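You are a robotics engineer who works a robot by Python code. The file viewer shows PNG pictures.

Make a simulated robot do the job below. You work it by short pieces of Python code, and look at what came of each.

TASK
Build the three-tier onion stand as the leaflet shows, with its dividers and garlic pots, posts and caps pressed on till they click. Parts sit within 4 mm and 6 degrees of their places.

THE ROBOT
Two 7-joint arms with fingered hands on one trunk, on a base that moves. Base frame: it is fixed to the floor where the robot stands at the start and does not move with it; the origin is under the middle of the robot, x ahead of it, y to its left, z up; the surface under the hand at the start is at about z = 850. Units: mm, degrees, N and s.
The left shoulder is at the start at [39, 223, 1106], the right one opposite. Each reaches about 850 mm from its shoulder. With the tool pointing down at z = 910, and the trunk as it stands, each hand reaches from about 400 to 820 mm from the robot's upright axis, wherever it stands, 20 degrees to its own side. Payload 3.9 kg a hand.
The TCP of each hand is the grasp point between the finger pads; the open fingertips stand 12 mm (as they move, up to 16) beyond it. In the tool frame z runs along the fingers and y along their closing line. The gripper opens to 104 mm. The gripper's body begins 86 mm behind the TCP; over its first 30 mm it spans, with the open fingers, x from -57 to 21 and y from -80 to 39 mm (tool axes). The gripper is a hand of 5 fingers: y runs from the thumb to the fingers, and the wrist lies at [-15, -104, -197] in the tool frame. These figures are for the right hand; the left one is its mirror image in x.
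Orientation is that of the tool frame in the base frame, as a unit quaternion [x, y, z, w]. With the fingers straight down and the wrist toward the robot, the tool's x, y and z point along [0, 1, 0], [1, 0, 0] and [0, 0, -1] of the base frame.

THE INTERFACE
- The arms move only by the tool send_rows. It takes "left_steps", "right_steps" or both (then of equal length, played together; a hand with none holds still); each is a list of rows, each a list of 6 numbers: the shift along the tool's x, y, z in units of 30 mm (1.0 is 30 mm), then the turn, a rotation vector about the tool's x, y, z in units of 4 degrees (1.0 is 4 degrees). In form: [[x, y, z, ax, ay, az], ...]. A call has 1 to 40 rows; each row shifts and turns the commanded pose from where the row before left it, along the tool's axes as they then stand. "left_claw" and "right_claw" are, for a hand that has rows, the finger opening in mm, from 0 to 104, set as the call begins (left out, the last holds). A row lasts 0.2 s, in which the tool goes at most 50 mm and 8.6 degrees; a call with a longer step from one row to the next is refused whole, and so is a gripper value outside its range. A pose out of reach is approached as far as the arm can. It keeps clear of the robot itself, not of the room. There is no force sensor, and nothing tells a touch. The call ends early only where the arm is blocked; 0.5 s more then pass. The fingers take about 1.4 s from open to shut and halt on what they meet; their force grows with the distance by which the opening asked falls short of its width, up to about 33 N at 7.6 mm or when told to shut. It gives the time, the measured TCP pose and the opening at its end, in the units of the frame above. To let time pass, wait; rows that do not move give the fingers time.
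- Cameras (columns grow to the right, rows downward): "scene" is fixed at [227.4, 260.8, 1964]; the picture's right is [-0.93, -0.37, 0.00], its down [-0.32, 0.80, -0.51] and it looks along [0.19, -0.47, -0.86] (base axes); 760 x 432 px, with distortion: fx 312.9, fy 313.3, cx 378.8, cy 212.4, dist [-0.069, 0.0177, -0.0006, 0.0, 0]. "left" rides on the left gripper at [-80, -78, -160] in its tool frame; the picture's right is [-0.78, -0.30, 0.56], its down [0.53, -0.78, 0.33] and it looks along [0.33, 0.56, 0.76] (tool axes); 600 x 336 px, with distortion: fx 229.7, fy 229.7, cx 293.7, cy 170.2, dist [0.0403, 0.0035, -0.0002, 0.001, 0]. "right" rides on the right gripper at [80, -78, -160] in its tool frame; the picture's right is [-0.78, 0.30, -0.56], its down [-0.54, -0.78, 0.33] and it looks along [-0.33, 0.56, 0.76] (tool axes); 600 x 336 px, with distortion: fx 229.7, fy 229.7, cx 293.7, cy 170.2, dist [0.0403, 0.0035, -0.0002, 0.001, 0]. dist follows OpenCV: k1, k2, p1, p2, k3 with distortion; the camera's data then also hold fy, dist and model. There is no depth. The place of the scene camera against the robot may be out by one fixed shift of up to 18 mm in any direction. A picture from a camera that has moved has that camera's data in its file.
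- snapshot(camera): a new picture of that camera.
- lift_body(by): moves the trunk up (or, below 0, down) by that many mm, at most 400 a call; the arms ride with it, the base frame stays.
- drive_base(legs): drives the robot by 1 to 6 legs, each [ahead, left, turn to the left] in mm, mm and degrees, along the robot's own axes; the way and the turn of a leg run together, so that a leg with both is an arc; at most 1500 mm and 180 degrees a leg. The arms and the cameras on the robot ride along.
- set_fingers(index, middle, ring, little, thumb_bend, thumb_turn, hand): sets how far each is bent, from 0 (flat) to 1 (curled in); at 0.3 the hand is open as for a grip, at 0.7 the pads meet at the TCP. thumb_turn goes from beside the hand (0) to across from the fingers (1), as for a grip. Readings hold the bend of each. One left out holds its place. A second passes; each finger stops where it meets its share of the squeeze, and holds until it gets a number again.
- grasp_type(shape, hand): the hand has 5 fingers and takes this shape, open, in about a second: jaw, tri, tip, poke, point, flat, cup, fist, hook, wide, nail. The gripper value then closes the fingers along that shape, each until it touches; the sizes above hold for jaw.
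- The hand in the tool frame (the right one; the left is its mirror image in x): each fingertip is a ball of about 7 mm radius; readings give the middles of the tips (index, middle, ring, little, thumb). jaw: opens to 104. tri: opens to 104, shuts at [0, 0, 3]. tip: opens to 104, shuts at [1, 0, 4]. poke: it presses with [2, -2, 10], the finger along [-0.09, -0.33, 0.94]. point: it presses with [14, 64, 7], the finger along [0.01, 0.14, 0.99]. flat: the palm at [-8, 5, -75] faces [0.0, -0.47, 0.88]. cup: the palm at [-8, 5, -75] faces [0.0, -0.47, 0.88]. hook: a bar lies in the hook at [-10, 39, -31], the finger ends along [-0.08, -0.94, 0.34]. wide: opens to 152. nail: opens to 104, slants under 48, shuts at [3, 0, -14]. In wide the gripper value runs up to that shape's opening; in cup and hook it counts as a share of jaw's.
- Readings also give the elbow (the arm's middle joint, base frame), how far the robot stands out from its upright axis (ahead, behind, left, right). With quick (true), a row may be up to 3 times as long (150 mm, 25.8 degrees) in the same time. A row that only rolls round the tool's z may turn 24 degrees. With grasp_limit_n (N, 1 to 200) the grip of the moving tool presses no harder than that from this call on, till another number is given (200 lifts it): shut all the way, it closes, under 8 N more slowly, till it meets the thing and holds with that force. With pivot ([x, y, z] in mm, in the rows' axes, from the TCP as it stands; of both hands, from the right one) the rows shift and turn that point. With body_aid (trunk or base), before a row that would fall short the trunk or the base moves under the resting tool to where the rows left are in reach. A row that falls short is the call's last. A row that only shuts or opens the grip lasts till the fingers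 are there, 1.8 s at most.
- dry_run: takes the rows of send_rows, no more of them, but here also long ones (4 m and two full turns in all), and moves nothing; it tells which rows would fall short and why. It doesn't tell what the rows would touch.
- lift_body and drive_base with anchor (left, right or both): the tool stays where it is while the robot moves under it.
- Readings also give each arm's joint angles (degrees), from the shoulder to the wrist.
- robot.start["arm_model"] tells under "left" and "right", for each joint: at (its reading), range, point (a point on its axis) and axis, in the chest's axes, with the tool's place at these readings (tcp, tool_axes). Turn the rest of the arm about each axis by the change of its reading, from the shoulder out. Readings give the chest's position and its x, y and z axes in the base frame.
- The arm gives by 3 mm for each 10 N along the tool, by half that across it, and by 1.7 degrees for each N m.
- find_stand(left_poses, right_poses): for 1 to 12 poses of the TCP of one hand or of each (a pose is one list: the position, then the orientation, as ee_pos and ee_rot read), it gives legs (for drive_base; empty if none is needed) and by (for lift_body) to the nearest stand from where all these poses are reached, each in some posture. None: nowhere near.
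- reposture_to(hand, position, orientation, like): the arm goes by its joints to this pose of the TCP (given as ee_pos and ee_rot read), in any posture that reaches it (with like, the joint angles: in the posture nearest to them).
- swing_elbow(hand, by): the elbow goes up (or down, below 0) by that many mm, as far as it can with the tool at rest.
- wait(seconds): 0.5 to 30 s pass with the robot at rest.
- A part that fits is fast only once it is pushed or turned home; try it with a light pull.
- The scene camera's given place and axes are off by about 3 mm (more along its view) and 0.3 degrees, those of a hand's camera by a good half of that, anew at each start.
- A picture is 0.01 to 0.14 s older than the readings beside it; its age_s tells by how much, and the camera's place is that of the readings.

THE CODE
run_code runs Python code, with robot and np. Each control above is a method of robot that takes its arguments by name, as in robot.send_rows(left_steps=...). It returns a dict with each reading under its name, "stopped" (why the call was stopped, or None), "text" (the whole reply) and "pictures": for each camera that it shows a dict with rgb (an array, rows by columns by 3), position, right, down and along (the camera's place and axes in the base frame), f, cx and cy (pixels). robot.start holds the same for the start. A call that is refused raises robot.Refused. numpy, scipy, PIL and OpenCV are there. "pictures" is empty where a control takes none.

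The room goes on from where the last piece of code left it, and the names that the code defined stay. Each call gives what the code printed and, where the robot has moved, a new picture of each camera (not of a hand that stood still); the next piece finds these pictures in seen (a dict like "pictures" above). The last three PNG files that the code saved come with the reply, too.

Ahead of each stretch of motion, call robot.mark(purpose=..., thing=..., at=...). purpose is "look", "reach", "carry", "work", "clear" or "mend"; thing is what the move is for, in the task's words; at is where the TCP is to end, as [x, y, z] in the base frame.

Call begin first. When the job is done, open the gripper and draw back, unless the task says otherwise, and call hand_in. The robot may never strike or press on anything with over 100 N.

Request:
begin()

```text
The code runs in /workdir/runs/start0.
time: 0.0
left_ee_pos: [500.4, 28.4, 1118.2]
left_ee_rot: [0.707, 0.707, 0.0, 0.0]
left_grip_width: 103.5
left_shape: jaw
left_bend: [0.3, 0.3, 0.3, 0.3, 0.3, 0.97]
left_fingertips: [[-6.0, 57.8, 3.1], [10.6, 59.5, 4.4], [27.7, 59.9, 0.7], [43.4, 57.1, -19.4], [0.1, -58.7, 1.6]]
left_joint angles: [99.9, 14.6, -55.1, 96.5, 58.0, -115.2, 64.6]
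left_elbow: [361.1, 291.8, 1140.7]
right_ee_pos: [342.1, -403.2, 1179.4]
right_ee_rot: [0.707, 0.707, 0.001, 0.0]
right_grip_width: 103.5
right_shape: jaw
right_bend: [0.3, 0.3, 0.3, 0.3, 0.3, 0.97]
right_fingertips: [[6.0, 57.7, 2.3], [-11.6, 58.7, 4.6], [-28.3, 59.5, 0.4], [-42.4, 57.1, -18.6], [-0.1, -58.7, 1.7]]
right_joint angles: [31.9, 111.2, 14.5, 111.4, 110.4, -85.1, 25.2]
right_elbow: [2.9, -526.9, 1223.0]
trunk travel left (down, up): [-225.0, 166.0]
robot x, y, heading: [4.1, -3.2, -0.0]
stands out: [576.0, 405.0, 359.0, 604.0]
chest position: [-1.4, -2.1, 1108.0]
chest axes: [[0.9949, 0.0002, -0.1008], [0.0, 1.0, 0.0017], [0.1008, -0.0017, 0.9949]]
at 0 s; pictures: scene, right, left
```

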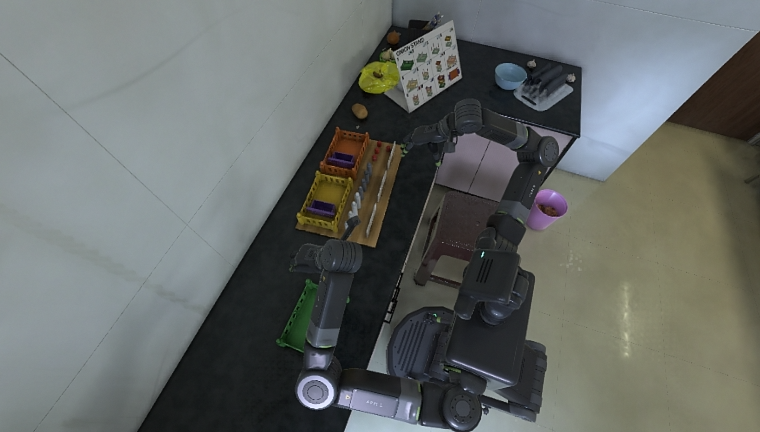

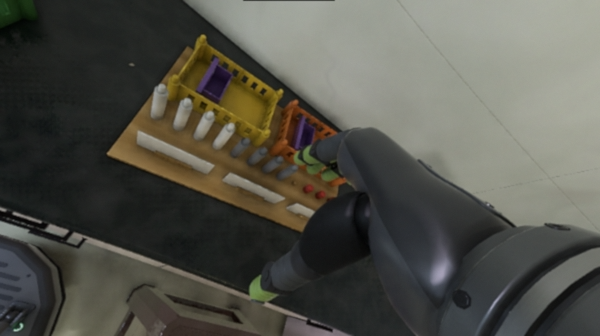

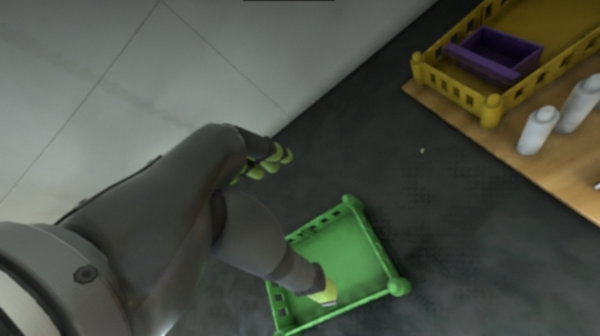

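```python
import cv2, os
from PIL import Image
print(robot.start.keys())
P=robot.start['pictures']
for k,v in P.items():
    print(k,{a:(b if a!='rgb' else b.shape) for a,b in v.items()})
print(robot.start['arm_model'])
def crop(p,box,s,name):
    im=Image.fromarray(p['rgb'] if isinstance(p,dict) else p).crop(box)
    im=im.resize((int(im.width*s),int(im.height*s)),Image.BICUBIC); im.save(name)
crop(P['scene'],(370,5,490,125),8,'a.png')
crop(P['scene'],(270,110,430,370),4.5,'b.png')
crop(P['right'],(90,10,370,250),4,'c.png')
print(os.listdir('.'))
```

```text
dict_keys(['stopped', 'text', 'time', 'left_ee_pos', 'left_ee_rot', 'left_grip_width', 'left_shape', 'left_bend', 'left_fingertips', 'left_joint angles', 'left_elbow', 'right_ee_pos', 'right_ee_rot', 'right_grip_width', 'right_shape', 'right_bend', 'right_fingertips', 'right_joint angles', 'right_elbow', 'trunk travel left (down, up)', 'robot x, y, heading', 'stands out', 'chest position', 'chest axes', 'pictures', 'arm_model'])
scene {'position': array([ 227.4,  260.8, 1964. ]), 'right': array([-0.9277, -0.3732,  0.    ]), 'down': array([-0.3215,  0.7992, -0.5079]), 'along': array([ 0.1896, -0.4712, -0.8614]), 'f': 312.9, 'cx': 378.8, 'cy': 212.4, 'fy': 313.3, 'dist': array([-0.069 ,  0.0177, -0.0006,  0.    ,  0.    ]), 'model': 'radial', 'age_s': 0.025, 'rgb': (432, 760, 3)}
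right {'position': array([ 266.1, -323.5, 1340.8]), 'right': array([ 0.2953, -0.7762,  0.557 ]), 'down': array([-0.7773, -0.5342, -0.3323]), 'along': array([ 0.5555, -0.3348, -0.7612]), 'f': 229.7, 'cx': 293.7, 'cy': 170.2, 'fy': 229.7, 'dist': array([ 0.0403,  0.0035, -0.0002,  0.001 ,  0.    ]), 'model': 'radial', 'age_s': 0.037, 'rgb': (336, 600, 3)}
left {'position': array([ 421.2,  -53. , 1279.2]), 'right': array([-0.2977, -0.7748, -0.5577]), 'down': array([-0.7766,  0.5363, -0.3306]), 'along': array([ 0.5553,  0.3348, -0.7613]), 'f': 229.7, 'cx': 293.7, 'cy': 170.2, 'fy': 229.7, 'dist': array([ 0.0403,  0.0035, -0.0002,  0.001 ,  0.    ]), 'model': 'radial', 'age_s': 0.034, 'rgb': (336, 600, 3)}
{'left': {'at': [99.92, 14.62, -55.11, 96.49, 58.02, -115.15, 64.58], 'range': [[-66.0, 170.0], [-23.0, 147.0], [-147.0, 147.0], [2.0, 144.0], [-164.0, 164.0], [-115.0, 115.0], [-172.0, 172.0]], 'point': [[39.2, 155.4, 0.3], [39.2, 225.0, 0.2], [132.9, 249.8, 16.6], [353.6, 291.8, 66.8], [372.4, 216.1, 127.4], [371.7, 48.3, 246.3], [409.0, 48.1, 205.9]], 'axis': [[-0.0002, -1.0, 0.0017], [-0.1728, 0.0017, 0.9849], [-0.9531, -0.2525, -0.1668], [0.2839, -0.5549, -0.782], [0.0036, 0.8161, -0.5779], [-0.663, -0.4307, -0.6124], [-0.6792, 0.0019, 0.734]], 'slides': [False, False, False, False, False, False, False], 'tcp': [495.4, 32.8, 60.6], 'tool_axes': [[0.0001, 1.0, -0.0024], [0.9949, 0.0001, 0.1007], [0.1007, -0.0024, -0.9949]]}, 'right': {'at': [31.94, 111.22, 14.5, 111.36, 110.45, -85.14, 25.15], 'range': [[-66.0, 170.0], [-23.0, 147.0], [-147.0, 147.0], [2.0, 144.0], [-164.0, 164.0], [-115.0, 115.0], [-172.0, 172.0]], 'point': [[39.2, -151.6, 0.8], [39.2, -221.1, 0.9], [20.3, -312.7, 31.3], [-9.7, -524.5, 116.3], [61.4, -500.1, 180.3], [209.4, -412.8, 293.3], [246.7, -412.9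, 252.9]], 'axis': [[-0.0002, -1.0, 0.0017], [-0.8483, -0.0008, -0.5296], [-0.1919, -0.9316, 0.3086], [-0.6903, 0.3516, 0.6324], [0.7196, 0.4247, 0.5493], [0.3118, -0.9045, 0.2909], [0.6792, -0.0019, -0.734]], 'slides': [False, False, False, False, False, False, False], 'tcp': [333.2, -398.2, 107.5], 'tool_axes': [[0.0002, 1.0, -0.0025], [0.9949, 0.0001, 0.1007], [0.1007, -0.0025, -0.9949]]}}
['now.json', '.link', '.new', 'a.png', '.mark', 'c.png', '.shown', 'printed.txt', 'pics', 'b.png']
at 0 s; pictures: a.png, b.png, c.png
```

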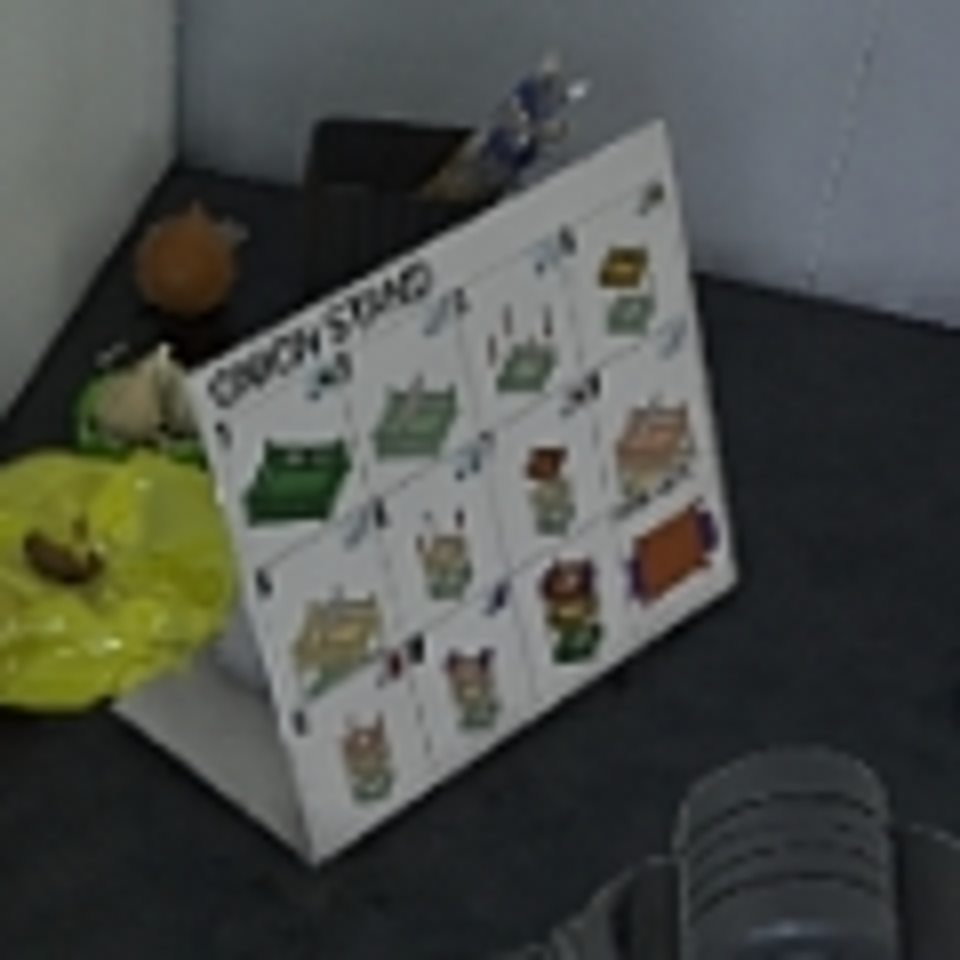

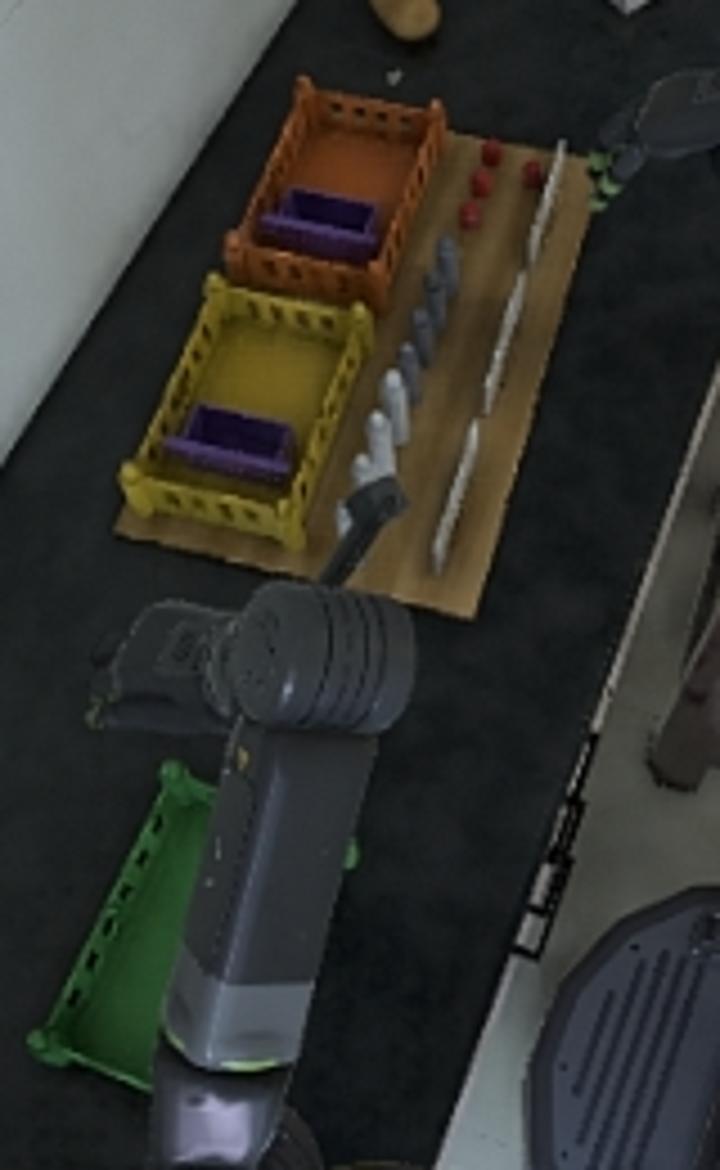

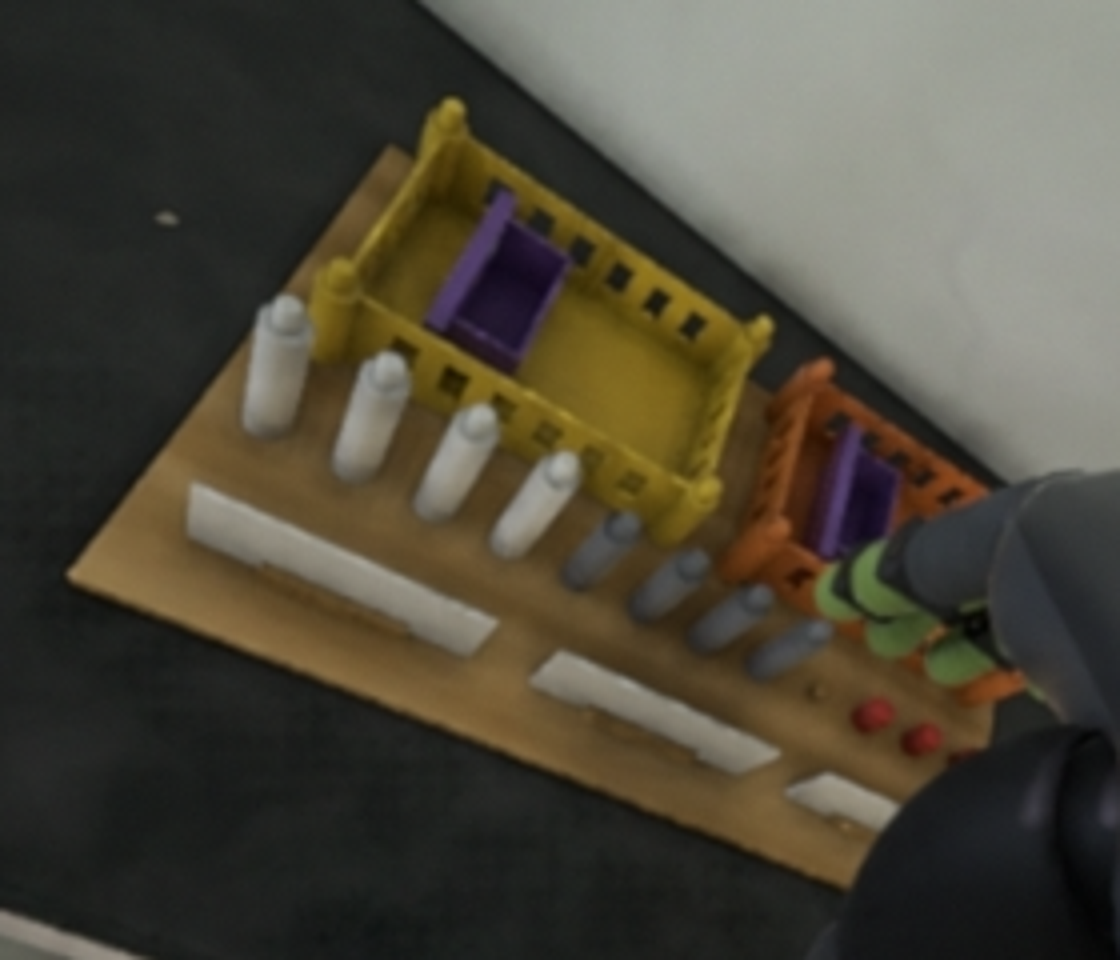

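```python
lib = r'''
import numpy as np, cv2
from PIL import Image, ImageDraw
from scipy.spatial.transform import Rotation as Rot, Slerp
np.set_printoptions(precision=1,suppress=True,linewidth=150)
def Kof(p): return np.array([[p['f'],0,p['cx']],[0,p.get('fy',p['f']),p['cy']],[0,0,1.]])
def Rof(p):
    M=np.array([p['right'],p['down'],p['along']],float)
    u,s,vt=np.linalg.svd(M); return u@vt
def ray(p,uv):
    uv=np.array(uv,float).reshape(-1,1,2)
    n=cv2.undistortPointsIter(uv,Kof(p),np.array(p['dist'],float),None,None,(3,50,1e-9)).reshape(-1,2)
    d=np.c_[n,np.ones(len(n))]@Rof(p)
    return d/np.linalg.norm(d,axis=1)[:,None]
def onz(p,uv,z):
    d=ray(p,uv); o=np.array(p['position'],float)
    r=o+d*((z-o[2])/d[:,2])[:,None]
    return r[0] if len(r)==1 else r
def proj(p,X):
    X=np.array(X,float).reshape(-1,3)
    c=(X-np.array(p['position']))@Rof(p).T
    x=c[:,0]/c[:,2]; y=c[:,1]/c[:,2]; k1,k2,p1,p2,k3=p['dist']
    r2=x*x+y*y; f=1+k1*r2+k2*r2*r2+k3*r2**3
    xd=x*f+2*p1*x*y+p2*(r2+2*x*x); yd=y*f+p1*(r2+2*y*y)+2*p2*x*y
    uv=np.c_[xd*p['f']+p['cx'],yd*p.get('fy',p['f'])+p['cy']]
    uv[c[:,2]<=0]=-1e4
    return uv
def tri(obs):
    A=np.zeros((3,3)); b=np.zeros(3)
    for p,uv in obs:
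        d=ray(p,uv)[0]; M=np.eye(3)-np.outer(d,d); A+=M; b+=M@np.array(p['position'])
    X=np.linalg.solve(A,b)
    return X,[float(np.round(np.linalg.norm(proj(p,X)[0]-np.array(uv)),1)) for p,uv in obs]
def crop(p,box,s,name,grid=0,gamma=1.0,pts=None,lines=None):
    a=p['rgb'] if isinstance(p,dict) else p
    a=np.asarray(a,float)
    a=(255*(np.clip(a,0,255)/255)**gamma).astype(np.uint8)
    im=Image.fromarray(a).crop(box)
    im=im.resize((int(im.width*s),int(im.height*s)),Image.BICUBIC)
    d=ImageDraw.Draw(im)
    T=lambda u,v:((u-box[0]+.5)*s,(v-box[1]+.5)*s)
    if grid:
        for u in range((box[0]//grid+1)*grid,box[2],grid):
            x=T(u,0)[0]; d.line([(x,0),(x,8)],fill=(0,255,255)); d.text((x+2,8),str(u),fill=(0,255,255))
            for v in range((box[1]//grid+1)*grid,box[3],grid):
                y=T(0,v)[1]; d.point([(x,y),(x+1,y),(x-1,y),(x,y+1),(x,y-1)],fill=(0,255,255))
        for v in range((box[1]//grid+1)*grid,box[3],grid):
            y=T(0,v)[1]; d.line([(0,y),(8,y)],fill=(0,255,255)); d.text((10,y-5),str(v),fill=(0,255,255))
    if pts is not None:
        for u,v in proj(p,pts):
            x,y=T(u,v); d.line([(x-4,y),(x+4,y)],fill=(255,0,255)); d.line([(x,y-4),(x,y+4)],fill=(255,0,255))
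    if lines is not None:
        for L in lines:
            q=proj(p,L)
            if (q>-1e3).all(): d.line([T(*w) for w in q],fill=(255,0,255),width=1)
    im.save(name)
def ortho(p,o,ex,ey,w,h,s,name=None,gamma=1.0):
    o,ex,ey=map(lambda a:np.array(a,float),(o,ex,ey))
    U,V=np.meshgrid((np.arange(int(w*s))+.5)/s,(np.arange(int(h*s))+.5)/s)
    X=o+U[...,None]*ex+V[...,None]*ey
    uv=proj(p,X.reshape(-1,3)).reshape(U.shape+(2,)).astype(np.float32)
    im=cv2.remap(np.asarray(p['rgb'],np.float32),uv[...,0],uv[...,1],cv2.INTER_CUBIC)
    im=(255*(np.clip(im,0,255)/255)**gamma).astype(np.uint8)
    if name: Image.fromarray(im).save(name)
    return im
def top(p,z,x0,x1,y0,y1,s,name,grid=20,gamma=0.8):
    # picture: up = +x, left = +y
    im=Image.fromarray(ortho(p,[x1,y1,z],[0,-1,0],[-1,0,0],y1-y0,x1-x0,s,None,gamma))
    d=ImageDraw.Draw(im)
    for x in range((x0//grid+1)*grid,x1,grid):
        d.text((2,(x1-x)*s-5),str(x),fill=(0,255,255))
        for y in range((y0//grid+1)*grid,y1,grid):
            a,b=(y1-y)*s,(x1-x)*s; d.point([(a,b),(a+1,b),(a-1,b),(a,b+1),(a,b-1)],fill=(0,255,255))
    for y in range((y0//grid+1)*grid,y1,grid): d.text(((y1-y)*s-10,2),str(y),fill=(0,255,255))
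    im.save(name)
'''
open('lib.py','w').write(lib); exec(lib)
def snap(c,n=1):
    L=[robot.snapshot(camera=c)['pictures'][c] for i in range(n)]
    p=dict(L[-1]); p['rgb']=np.mean([q['rgb'].astype(np.float32) for q in L],0); return p
S0=snap('scene',8); R0=snap('right',6); L0=snap('left',6)
print(robot.snapshot(camera='scene')['time'])
top(S0,850,200,800,-1300,400,0.9,'a.png',grid=50)
top(R0,858,300,760,-650,0,2,'b.png',grid=20)
crop(S0,(380,10,475,120),10,'c.png',grid=10,gamma=0.8)
```

```text
Traceback (most recent call last):
  File "code2", line 83, in <module>
    print(robot.snapshot(camera='scene')['time'])
          ~~~~~~~~~~~~~~~~~~~~~~~~~~~~~~^^^^^^^^
KeyError: 'time'
at 0 s; pictures: none, as the robot has not moved
```

```python
top(S0,850,200,800,-1300,400,0.9,'a.png',grid=50)
top(R0,858,300,760,-650,0,2,'b.png',grid=20)
crop(S0,(380,10,475,120),10,'c.png',grid=10,gamma=0.8)
```

```text
at 0 s; pictures: a.png, b.png, c.png
```

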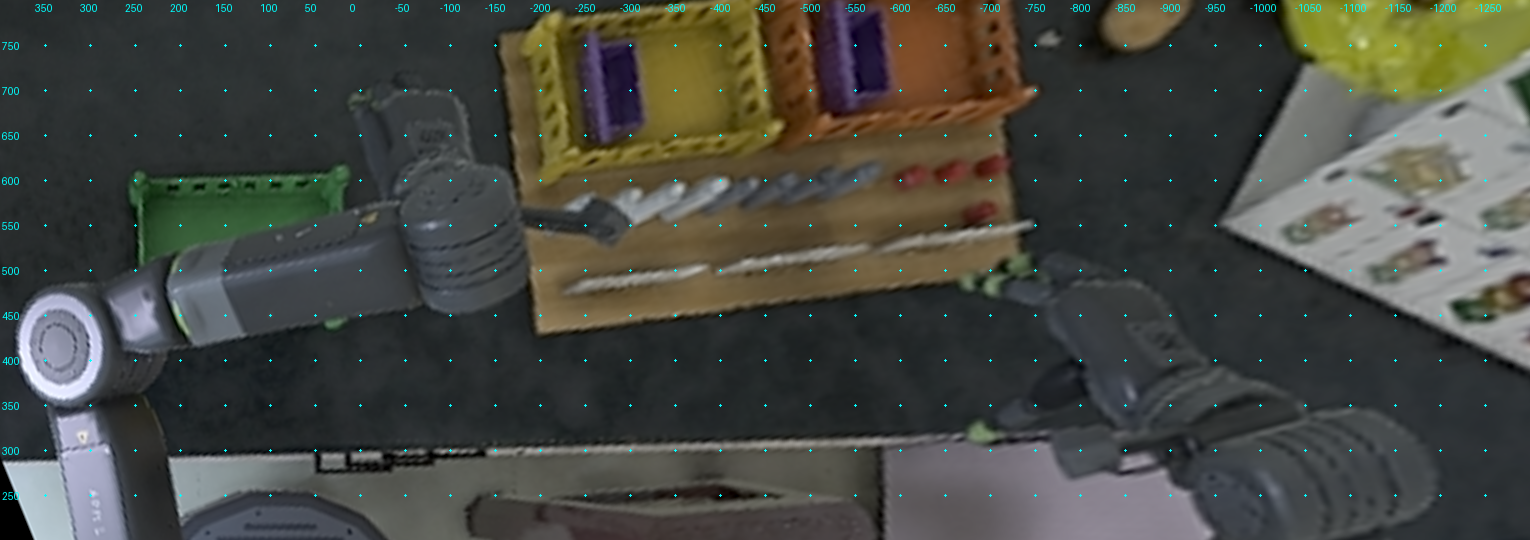

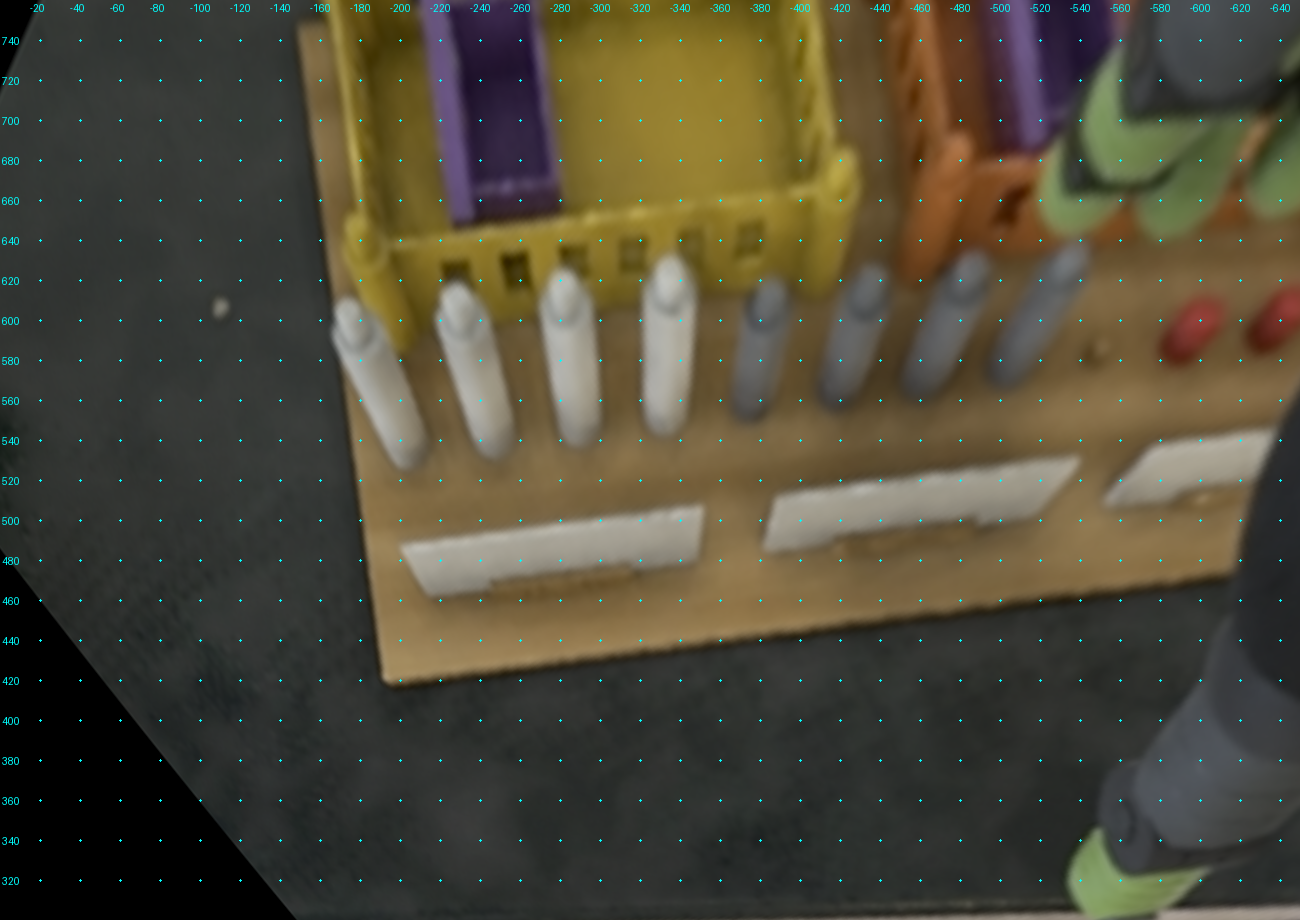

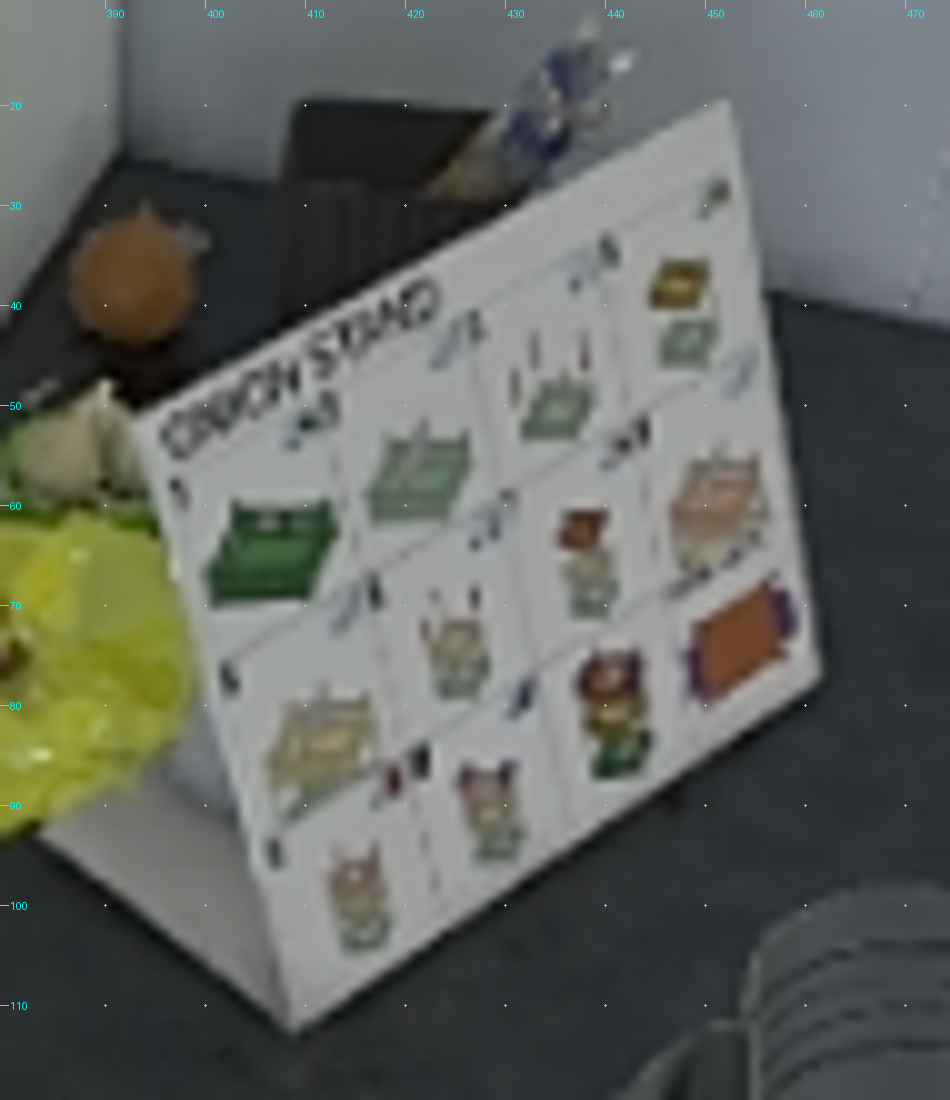

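```python
bl=onz(S0,(408.7,113),850); br=onz(S0,(461.7,77.5),850)
print(bl,br,np.linalg.norm(br-bl))
e=(br-bl)/np.linalg.norm(br-bl)
# top corners lie in planes normal to e
for uv,b in (((392.5,51),bl),((452,19.5),br)):
    d=ray(S0,uv)[0]; o=S0['position']; t=((b-o)@e)/(d@e); print(o+t*d)
from scipy.optimize import least_squares
n=np.cross([0,0,1],e)
def f(x):
    w=x[0]*n+x[1]*np.array([0,0,1])
    return np.r_[proj(S0,bl+w)[0]-(392.5,51),proj(S0,br+w)[0]-(452,19.5)]
r=least_squares(f,[100,300]); print(r.x,r.fun,n)
crop(L0,(230,0,600,336),3.5,'a.png',grid=20,gamma=0.7)
crop(S0,(250,60,620,432),3,'b.png',grid=0,gamma=0.7)
```

```text
[ 550.8 -954.   850. ] [  367.5 -1345.3   850. ] 432.1169970089093
[  671.5 -1010.6  1129.1]
[  492.5 -1403.9  1120.9]
[136.3 274.6] [-0.5  0.6  0.4 -0.6] [ 0.9 -0.4  0. ]
at 0 s; pictures: a.png, b.png
```

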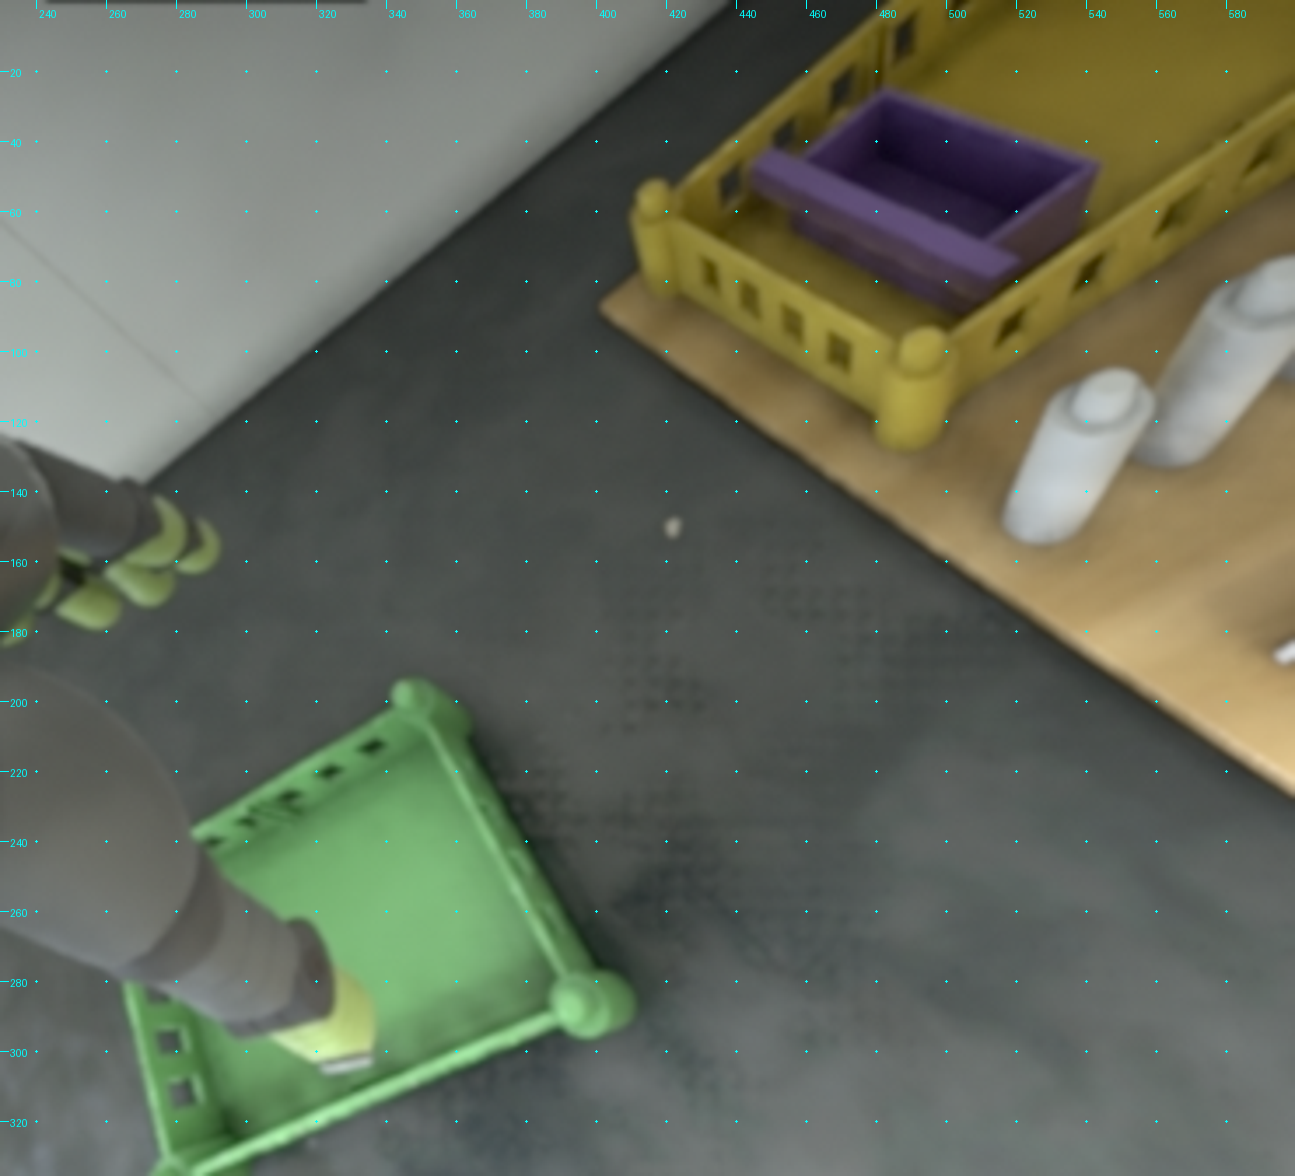

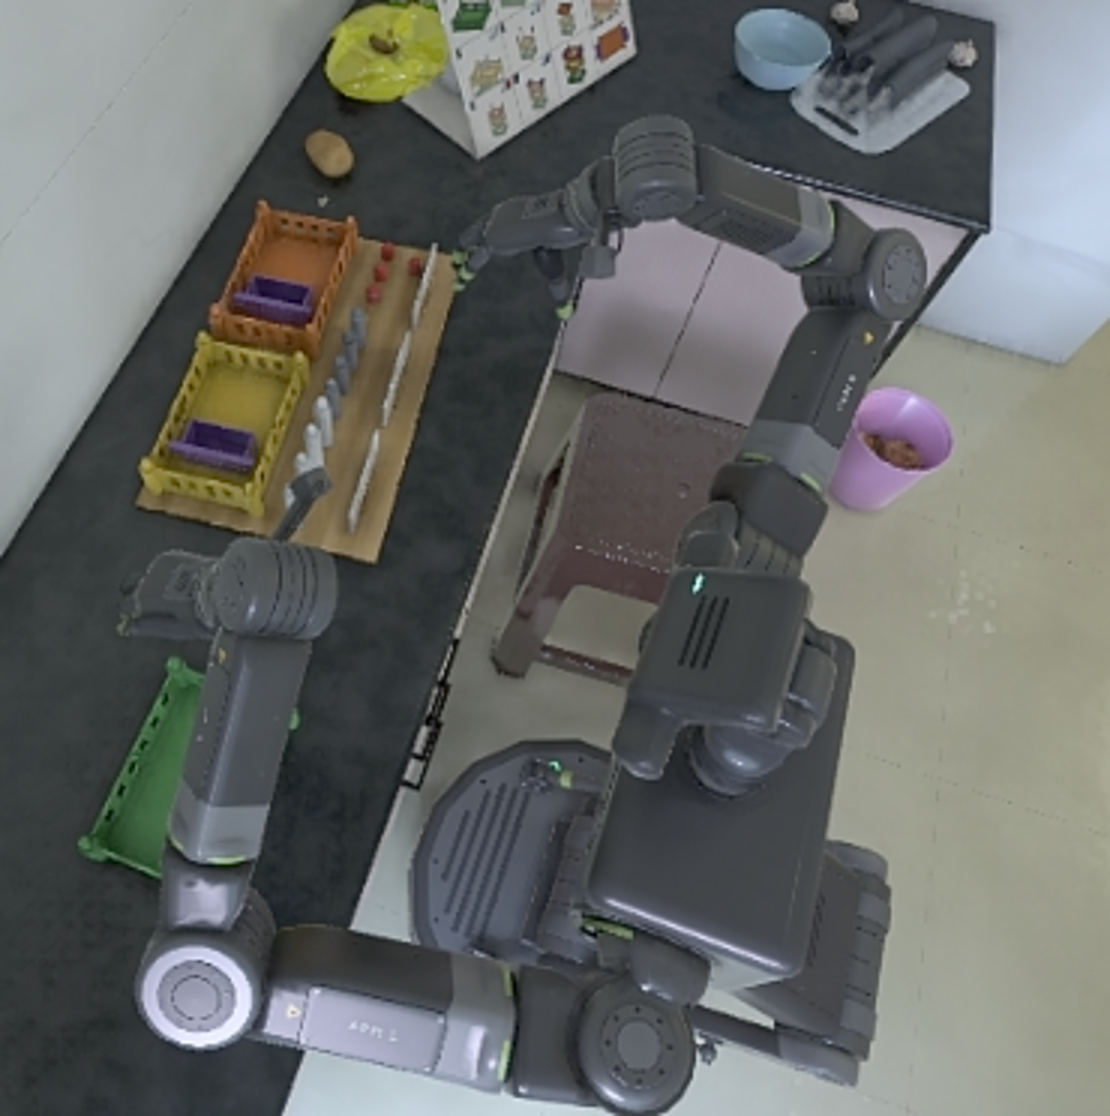

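```python
lib2 = r'''
from scipy.optimize import least_squares
AM=robot.start['arm_model']
def fk(h,q,st=None,full=False):
    st=st or ST
    m=AM[h]; R=np.eye(3); t=np.zeros(3); pts=[]
    for i in range(7):
        a=np.array(m['axis'][i]); p=np.array(m['point'][i]); a=a/np.linalg.norm(a)
        pts.append(R@p+t)
        Ri=Rot.from_rotvec(a*np.radians(q[i]-m['at'][i])).as_matrix()
        t=R@(p-Ri@p)+t; R=R@Ri
    C=np.array(st['chest axes']).T; c=np.array(st['chest position'])
    pos=C@(R@np.array(m['tcp'])+t)+c; M=C@R@np.array(m['tool_axes']).T
    if full: return pos,M,np.array(pts)@C.T+c
    return pos,M
def ik(h,pos,M,q0=None,st=None,margin=2,w=0.02):
    st=st or ST
    q0=np.array(st[h+'_joint angles'] if q0 is None else q0,float)
    rg=np.array(AM[h]['range']); lo=rg[:,0]+margin; hi=rg[:,1]-margin
    def f(q):
        p,R=fk(h,q,st); return np.r_[p-pos,200*Rot.from_matrix(R@M.T).as_rotvec(),w*(q-q0)]
    r=least_squares(f,np.clip(q0,lo+.01,hi-.01),bounds=(lo,hi),max_nfev=60)
    return r.x,float(np.linalg.norm(r.fun[:6]))
def Q(M): return Rot.from_matrix(M).as_quat()
def Mq(q): return Rot.from_quat(q).as_matrix()
def Rz(a): return Rot.from_euler('z',a,degrees=True).as_matrix()
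def Rx(a): return Rot.from_euler('x',a,degrees=True).as_matrix()
def Ry(a): return Rot.from_euler('y',a,degrees=True).as_matrix()
DOWN=np.array([[0,1,0],[1,0,0],[0,0,-1.]]).T
def ori(yaw=0,pitch=0,roll=0):
    # yaw about z; pitch>0 tips the fingers forward (away from wrist); roll about the heading
    return Rz(yaw)@Rx(roll)@Ry(-pitch)@DOWN
def meas(h): return np.array(ST[h+'_ee_pos']),Mq(ST[h+'_ee_rot'])
def camrel(h,p,st):
    pos,M=np.array(st[h+'_ee_pos']),Mq(st[h+'_ee_rot'])
    return M.T@(np.array(p['position'])-pos), Rof(p)@M
def vcam(h,pos,M):
    t,Rr=CR[h]; p=dict(P[h]); W=Rr@M.T
    p.update(position=pos+M@t,right=W[0],down=W[1],along=W[2]); return p
def mkrows(p0,M0,way,v=40,wv=7,ease=True):
    # way: list of (pos,M[,v]) ; returns rows
    rows=[]; p=np.array(p0,float); M=M0
    for w in way:
        p1=np.array(w[0],float); M1=w[1] if w[1] is not None else M
        vv=w[2] if len(w)>2 else v
        rv=Rot.from_matrix(M.T@M1).as_rotvec()
        n=int(max(1,np.ceil(np.linalg.norm(p1-p)/vv-1e-6),np.ceil(np.degrees(np.linalg.norm(rv))/wv-1e-6)))
        Mi=M
        for i in range(n):
            rows.append(list(np.r_[Mi.T@(p1-p)/n/30,np.degrees(rv)/n/4]))
            Mi=Mi@Rot.from_rotvec(rv/n).as_matrix()
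        p=p1; M=M1
    return [[float(x) for x in r] for r in rows],p,M
def show(r,h=None):
    for k in ('left','right'):
        if h in (None,k):
            p,M=meas(k); c=CMD[k]
            print(k,'pos',p,'err',p-c[0],'rot err',np.degrees(Rot.from_matrix(M@c[1].T).as_rotvec()),'w',ST[k+'_grip_width'],'q',np.round(ST[k+'_joint angles']).astype(int).tolist())
    print('t',r.get('time'),'stopped:',r.get('stopped'))
def upd(r):
    global ST
    ST={**ST,**{k:v for k,v in r.items() if k!='pictures'}}
    return r
def dry(h,way,**k):
    rows,p,M=mkrows(*CMD[h],way,v=1000,wv=90)
    return robot.dry_run(**{h+'_steps':rows},**k)['text']
'''
open('lib2.py','w').write(lib2); exec(lib2)
ST={k:v for k,v in robot.start.items() if k!='pictures'}
CR={h:camrel(h,P[h],robot.start) for h in('left','right')}
CMD={h:meas(h) for h in('left','right')}
print(CR)
for h in CMD: print(fk(h,ST[h+'_joint angles'],full=True))
W=136.3*n+274.6*np.array([0,0,1]); LF=np.array([bl,br,br+W,bl+W])
lc=LF.mean(0)
print(onz(S0,[(250+510/3,60+675/3),(250+640/3,60+705/3)],0), onz(S0,[(250+595/3,60+395/3),(250+555/3,60+570/3)],450))
print(onz(S0,[(250+560/3,60+345/3),(250+990/3,60+228/3)],850))
import itertools
res=[]
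for yaw,pitch,pos in itertools.product((-60,-45,-30,-15),(20,35,50),[(330,-900,1060),(380,-860,1060),(280,-930,1080),(300,-960,1100),(350,-930,1100)]):
    M=ori(yaw,pitch); q,e_=ik('right',np.array(pos),M)
    if e_<2:
        uv=proj(vcam('right',np.array(pos),M),LF); print(yaw,pitch,pos,q.round(),uv.round().tolist())
```

```text
{'left': (array([ -81.4,  -79.2, -161. ]), array([[-0.8, -0.3,  0.6],
       [ 0.5, -0.8,  0.3],
       [ 0.3,  0.6,  0.8]])), 'right': (array([  79.9,  -75.8, -161.4]), array([[-0.8,  0.3, -0.6],
       [-0.5, -0.8,  0.3],
       [-0.3,  0.6,  0.8]]))}
(array([ 497.5,   30.7, 1118.3]), array([[-0.,  1., -0.],
       [ 1.,  0., -0.],
       [-0., -0., -1.]]), array([[  37.6,  153.3, 1104.6],
       [  37.6,  222.9, 1104.6],
       [ 132.5,  247.7, 1111.5],
       [ 357.2,  289.5, 1139.2],
       [ 382. ,  213.7, 1197.5],
       [ 393.2,   45.7, 1315.6],
       [ 426.2,   45.7, 1271.6]]))
(array([ 341.2, -400.3, 1180.4]), array([[ 0.,  1., -0.],
       [ 1., -0., -0.],
       [-0., -0., -1.]]), array([[  37.7, -153.7, 1104.6],
       [  37.7, -223.2, 1104.6],
       [  22. , -314.9, 1136.5],
       [   0.8, -526.8, 1223.7],
       [  78. , -502.5, 1280.2],
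       [ 236.7, -415.2, 1377.7],
       [ 269.7, -415.3, 1333.7]]))
[[ 211.1 -409.6   -0. ]
 [ -66.7 -448.9    0. ]] [[ 234.7 -850.4  450. ]
 [ 200.6 -464.9  450. ]]
[[  305.2  -624.3   850. ]
 [ -295.7 -1134.5   850. ]]
-60 20 (330, -900, 1060) [ 28. 103. -25.  51.  79. -42.  25.] [[135.0, 153.0], [309.0, 174.0], [359.0, 70.0], [184.0, -80.0]]
-60 20 (380, -860, 1060) [ 20. 100. -10.  59.  65. -49.  37.] [[177.0, 171.0], [325.0, 182.0], [374.0, 85.0], [234.0, -32.0]]
-60 20 (280, -930, 1080) [ 34. 103. -25.  42.  86. -45.   9.] [[91.0, 140.0], [290.0, 167.0], [337.0, 61.0], [126.0, -112.0]]
-60 20 (350, -930, 1100) [109.  72. -33.  20.  27. -56.  -6.] [[115.0, 183.0], [300.0, 189.0], [349.0, 87.0], [160.0, -44.0]]
-60 35 (330, -900, 1060) [ 47. 109. -54.  68.  50. -26.  62.] [[102.0, 191.0], [287.0, 207.0], [322.0, 108.0], [168.0, -17.0]]
-60 35 (380, -860, 1060) [ 40. 106. -43.  74.  41. -36.  70.] [[150.0, 207.0], [303.0, 215.0], [337.0, 121.0], [212.0, 21.0]]
-60 35 (280, -930, 1080) [ 48. 112. -57.  61.  70. -20.  43.] [[48.0, 180.0], [267.0, 202.0], [302.0, 101.0], [116.0, -42.0]]
-60 35 (300, -960, 1100) [ 35. 103. -34.  44.  84. -25.  18.] [[18.0, 206.0], [263.0, 215.0], [300.0, 110.0], [93.0, -34.0]]
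-60 35 (350, -930, 1100) [ 30. 101. -23.  51.  64. -30.  35.] [[74.0, 226.0], [279.0, 224.0], [315.0, 123.0], [145.0, 7.0]]
-60 50 (330, -900, 1060) [ 69. 108. -75.  75.   1. -28. 102.] [[58.0, 235.0], [266.0, 244.0], [293.0, 144.0], [149.0, 31.0]]
-60 50 (380, -860, 1060) [ 48. 106. -59.  81.   3. -37. 107.] [[117.0, 250.0], [284.0, 252.0], [307.0, 154.0], [190.0, 63.0]]
-60 50 (280, -930, 1080) [ 93. 111. -85.  70.  17. -20.  73.] [[-15.0, 228.0], [245.0, 241.0], [274.0, 138.0], [99.0, 10.0]]
-60 50 (300, -960, 1100) [ 76. 104. -70.  56.  27. -15.  67.] [[-65.0, 264.0], [242.0, 255.0], [272.0, 145.0], [76.0, 13.0]]
-60 50 (350, -930, 1100) [ 58. 102. -57.  62.  16. -22.  84.] [[13.0, 283.0], [260.0, 264.0], [288.0, 157.0], [126.0, 49.0]]
-45 20 (330, -900, 1060) [ 35.  98. -19.  42.  95. -45.  -9.] [[175.0, 156.0], [334.0, 205.0], [395.0, 109.0], [251.0, -21.0]]
-45 20 (380, -860, 1060) [ 29.  99. -17.  53.  87. -43.   7.] [[206.0, 177.0], [350.0, 218.0], [411.0, 124.0], [284.0, 13.0]]
-45 20 (280, -930, 1080) [ 95.  83. -15.  25.  46. -64. -31.] [[145.0, 141.0], [315.0, 196.0], [373.0, 98.0], [214.0, -40.0]]
-45 35 (330, -900, 1060) [ 52. 108. -59.  59. 110. -15.  -4.] [[148.0, 193.0], [315.0, 237.0], [358.0, 139.0], [226.0, 30.0]]
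-45 35 (380, -860, 1060) [ 42. 109. -50.  68.  73. -15.  37.] [[183.0, 213.0], [332.0, 248.0], [373.0, 152.0], [256.0, 57.0]]
-45 35 (280, -930, 1080) [ 66. 107. -62.  49. 120. -25. -24.] [[112.0, 179.0], [295.0, 229.0], [338.0, 132.0], [192.0, 16.0]]
-45 35 (300, -960, 1100) [ 79.  85.  -9.  24.  66. -47. -38.] [[86.0, 198.0], [289.0, 241.0], [334.0, 140.0], [175.0, 21.0]]
-45 35 (350, -930, 1100) [ 37.  95. -16.  39.  97. -32. -16.] [[120.0, 220.0], [305.0, 254.0], [350.0, 153.0], [205.0, 48.0]]
-45 50 (330, -900, 1060) [100. 109. -92.  67.  55.  -6.  33.] [[114.0, 235.0], [299.0, 273.0], [329.0, 170.0], [202.0, 73.0]]
-45 50 (380, -860, 1060) [ 99. 106. -91.  75.  16. -15.  73.] [[155.0, 255.0], [318.0, 284.0], [344.0, 181.0], [232.0, 95.0]]
-45 50 (280, -930, 1080) [101. 110. -87.  59. 121. -11. -36.] [[68.0, 224.0], [277.0, 267.0], [310.0, 164.0], [168.0, 61.0]]
-45 50 (300, -960, 1100) [ 86. 101. -74.  42. 143. -16. -57.] [[33.0, 248.0], [273.0, 281.0], [308.0, 171.0], [152.0, 64.0]]
-45 50 (350, -930, 1100) [ 72. 101. -67.  52. 121.  -7. -27.] [[76.0, 271.0], [291.0, 294.0], [324.0, 182.0], [183.0, 86.0]]
-30 20 (330, -900, 1060) [113.  77. -26.  12.  51. -65. -49.] [[208.0, 165.0], [357.0, 243.0], [432.0, 149.0], [298.0, 22.0]]
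-30 20 (380, -860, 1060) [ 63.  83.  -9.  39.  71. -63. -27.] [[231.0, 188.0], [373.0, 260.0], [450.0, 168.0], [323.0, 50.0]]
-30 35 (330, -900, 1060) [ 64. 101. -58.  41. 143. -35. -53.] [[184.0, 200.0], [343.0, 273.0], [395.0, 172.0], [268.0, 66.0]]
-30 35 (380, -860, 1060) [ 59. 103. -56.  55. 132. -25. -37.] [[210.0, 223.0], [361.0, 290.0], [413.0, 188.0], [292.0, 87.0]]
-30 35 (280, -930, 1080) [ 35.  91.  16.  18. 103. -56. -59.] [[158.0, 186.0], [321.0, 261.0], [374.0, 163.0], [242.0, 56.0]]
-30 50 (330, -900, 1060) [107. 105. -94.  50. 159. -26. -76.] [[156.0, 242.0], [333.0, 310.0], [367.0, 197.0], [242.0, 104.0]]
-30 50 (380, -860, 1060) [ 28. 111. -61.  62.  77.  26.  46.] [[187.0, 264.0], [355.0, 327.0], [386.0, 210.0], [267.0, 121.0]]
-30 50 (280, -930, 1080) [ 98. 102. -83.  35. 162. -38. -79.] [[125.0, 229.0], [309.0, 300.0], [347.0, 190.0], [217.0, 97.0]]
-30 50 (350, -930, 1100) [ 43.  92. -26.  25. 157. -37. -76.] [[123.0, 270.0], [323.0, 333.0], [361.0, 210.0], [225.0, 115.0]]
-15 35 (380, -860, 1060) [ 47.  83.   6.  29. 102. -60. -59.] [[233.0, 237.0], [395.0, 349.0], [463.0, 231.0], [324.0, 115.0]]
-15 50 (380, -860, 1060) [ 123.   97. -107.   38.  162.  -44.  -81.] [[214.0, 278.0], [402.0, 390.0], [437.0, 246.0], [298.0, 145.0]]
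at 0 s; pictures: none, as the robot has not moved
```

```python
def area(uv): x,y=uv.T; return .5*abs(x@np.roll(y,1)-y@np.roll(x,1))
nout=-np.cross(br-bl,W); nout/=np.linalg.norm(nout); 
if nout[2]<0: nout=-nout
res=[]
for yaw,pitch,roll,x,y,z in itertools.product((-75,-60,-45),(15,30,45),(-15,0,15),(280,340,400),(-900,-950,-1000),(1020,1080,1130)):
    M=ori(yaw,pitch,roll); pos=np.array([x,y,z.__float__()]); uv=proj(vcam('right',pos,M),LF)
    if uv[:,0].min()<5 or uv[:,1].min()<-10 or uv[:,1].max()>330 or uv[1,0]>270 or uv[2,0]>310: continue
    q,e_=ik('right',pos,M)
    if e_<2 and q[3]>25: res.append((area(uv),yaw,pitch,roll,pos,q.round(),uv.round().tolist(),(pos-bl)@nout))
res.sort(key=lambda a:-a[0])
for r in res[:8]: print(r)
```

```text
(np.float64(41486.07116316293), -60, 45, 0, array([ 340., -950., 1080.]), array([ 49., 100., -50.,  54.,  35., -18.,  66.]), [[15.0, 249.0], [265.0, 244.0], [297.0, 137.0], [121.0, 8.0]], np.float64(274.78568057020834))
(np.float64(39164.80752071262), -75, 45, 15, array([ 340., -900., 1080.]), array([ 43., 107., -51.,  74.,  19., -44., 108.]), [[56.0, 295.0], [262.0, 215.0], [259.0, 110.0], [39.0, 33.0]], np.float64(293.79215198308736))
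(np.float64(38579.597980685634), -60, 45, 15, array([ 280., -950., 1130.]), array([ 61., 110., -60.,  56.,  66., -14.,  50.]), [[26.0, 302.0], [268.0, 243.0], [273.0, 135.0], [55.0, 74.0]], np.float64(345.6798400164823))
(np.float64(38090.298432528056), -75, 45, 15, array([ 340., -900., 1130.]), array([ 45., 107., -43.,  72.,  26., -45.,  95.]), [[47.0, 328.0], [256.0, 230.0], [253.0, 126.0], [35.0, 77.0]], np.float64(316.0222590709336))
(np.float64(36589.359684718336), -75, 30, 15, array([ 280., -900., 1130.]), array([ 49., 114., -46.,  68.,  61., -41.,  66.]), [[68.0, 243.0], [261.0, 183.0], [262.0, 77.0], [16.0, 15.0]], np.float64(364.6863114293613))
(np.float64(35228.1427951783), -45, 45, -15, array([ 340., -950., 1130.]), array([ 46.,  99., -33.,  43., 106., -19., -32.]), [[14.0, 217.0], [243.0, 292.0], [307.0, 191.0], [186.0, 56.0]], np.float64(297.0157876580546))
(np.float64(35109.755705097195), -75, 45, 0, array([ 400., -900., 1130.]), array([ 53.,  79., -12.,  60.,   5., -55.,  51.]), [[31.0, 311.0], [246.0, 239.0], [270.0, 137.0], [102.0, 50.0]], np.float64(267.3582067125059))
(np.float64(34342.037188752525), -75, 45, 0, array([ 400., -900., 1080.]), array([ 34.,  82.,  -8.,  63.,   6., -53.,  64.]), [[55.0, 277.0], [256.0, 226.0], [280.0, 124.0], [123.0, 12.0]], np.float64(245.12809962465965))
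at 0 s; pictures: none, as the robot has not moved
```

```python
lib3=r'''
LOG=[]
def send(h,rows,claw=None,**k):
    a={h+'_steps':rows}
    if claw is not None: a[h+'_claw']=float(claw)
    return upd(robot.send_rows(**a,**k))
def go(h,way,claw=None,v=40,wv=7,quiet=False,**k):
    rows,p,M=mkrows(*CMD[h],way,v=v,wv=wv)
    while rows:
        r=send(h,rows[:40],claw,**k); rows=rows[40:]; claw=None
        if r['stopped']: break
    CMD[h]=(p,M)
    if r['stopped']:
        print('STOP',r['text']); CMD[h]=meas(h)
    if not quiet: show(r,h)
    return r
def mark(pu,th,at): robot.mark(purpose=pu,thing=th,at=[float(round(x,1)) for x in at])
'''
open('lib3.py','w').write(lib3); exec(lib3)
way=[(np.array([340,-950,1080.]),ori(-60,45))]
rows,_,_=mkrows(*CMD['right'],way)
t=robot.dry_run(right_steps=rows); print(t['text'])
```

```text
every row is in reach
right fingertips at the last pose, as now bent (base frame): [[367.0, -982.0, 1122.0], [353.0, -992.0, 1123.0], [337.0, -998.0, 1125.0], [316.0, -993.0, 1137.0], [320.0, -913.0, 1040.0]]
at 0 s; pictures: scene
```

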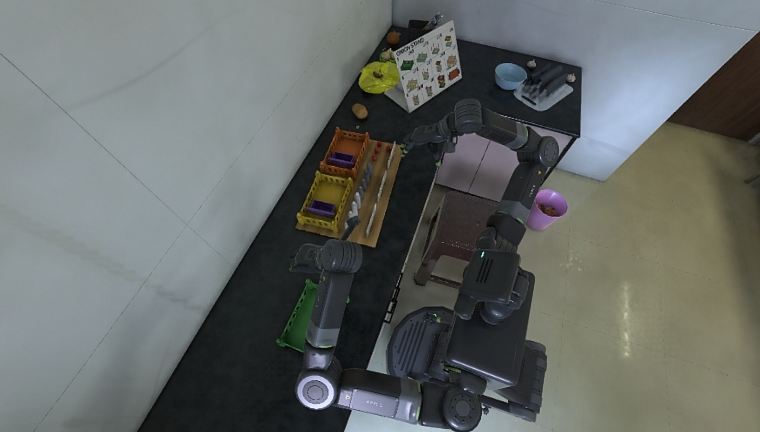

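```python
mark('look','leaflet',way[0][0])
r=go('right',way)
print(r['text'])
RL=snap('right',10); SL=snap('scene',4)
crop(RL,(0,0,320,290),4,'a.png',grid=0,gamma=0.9)
```

```text
right pos [ 340.2 -949.8 1083.1] err [0.2 0.2 3.1] rot err [-0.   0.1 -0.1] w 103.7 q [80, 98, -68, 56, 37, -22, 52]
t 4.1 stopped: None
time: 4.1
left_ee_pos: [500.3, 28.4, 1118.3]
left_ee_rot: [0.707, 0.707, 0.0, -0.001]
left_grip_width: 103.5
left_shape: jaw
left_bend: [0.3, 0.3, 0.3, 0.3, 0.3, 0.97]
left_fingertips: [[-6.0, 57.8, 3.1], [10.6, 59.5, 4.4], [27.7, 59.9, 0.7], [43.4, 57.1, -19.4], [0.1, -58.7, 1.6]]
left_joint angles: [100.1, 14.7, -54.9, 96.5, 58.2, -115.3, 64.5]
left_elbow: [357.9, 289.6, 1140.8]
right_ee_pos: [340.2, -949.8, 1083.1]
right_ee_rot: [0.893, 0.239, 0.098, 0.37]
right_grip_width: 103.7
right_shape: jaw
right_bend: [0.3, 0.3, 0.3, 0.3, 0.3, 0.97]
right_fingertips: [[6.0, 57.7, 2.3], [-11.6, 58.7, 4.6], [-28.3, 59.5, 0.4], [-42.4, 57.1, -18.6], [-0.1, -58.7, 1.7]]
right_joint angles: [79.8, 98.5, -68.4, 55.5, 37.4, -22.2, 51.5]
right_elbow: [10.3, -548.8, 1120.6]
right joints allow a turn about the tool's z of: [80.0, 0.0]
trunk travel left (down, up): [-225.0, 166.0]
robot x, y, heading: [4.1, -3.2, -0.0]
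stands out: [575.0, 405.0, 359.0, 1011.0]
chest position: [-0.2, -3.1, 1108.1]
chest axes: [[0.9948, 0.0003, -0.1019], [0.0, 1.0, 0.0028], [0.1019, -0.0027, 0.9948]]
at 4 s; pictures: scene, right, a.png
```

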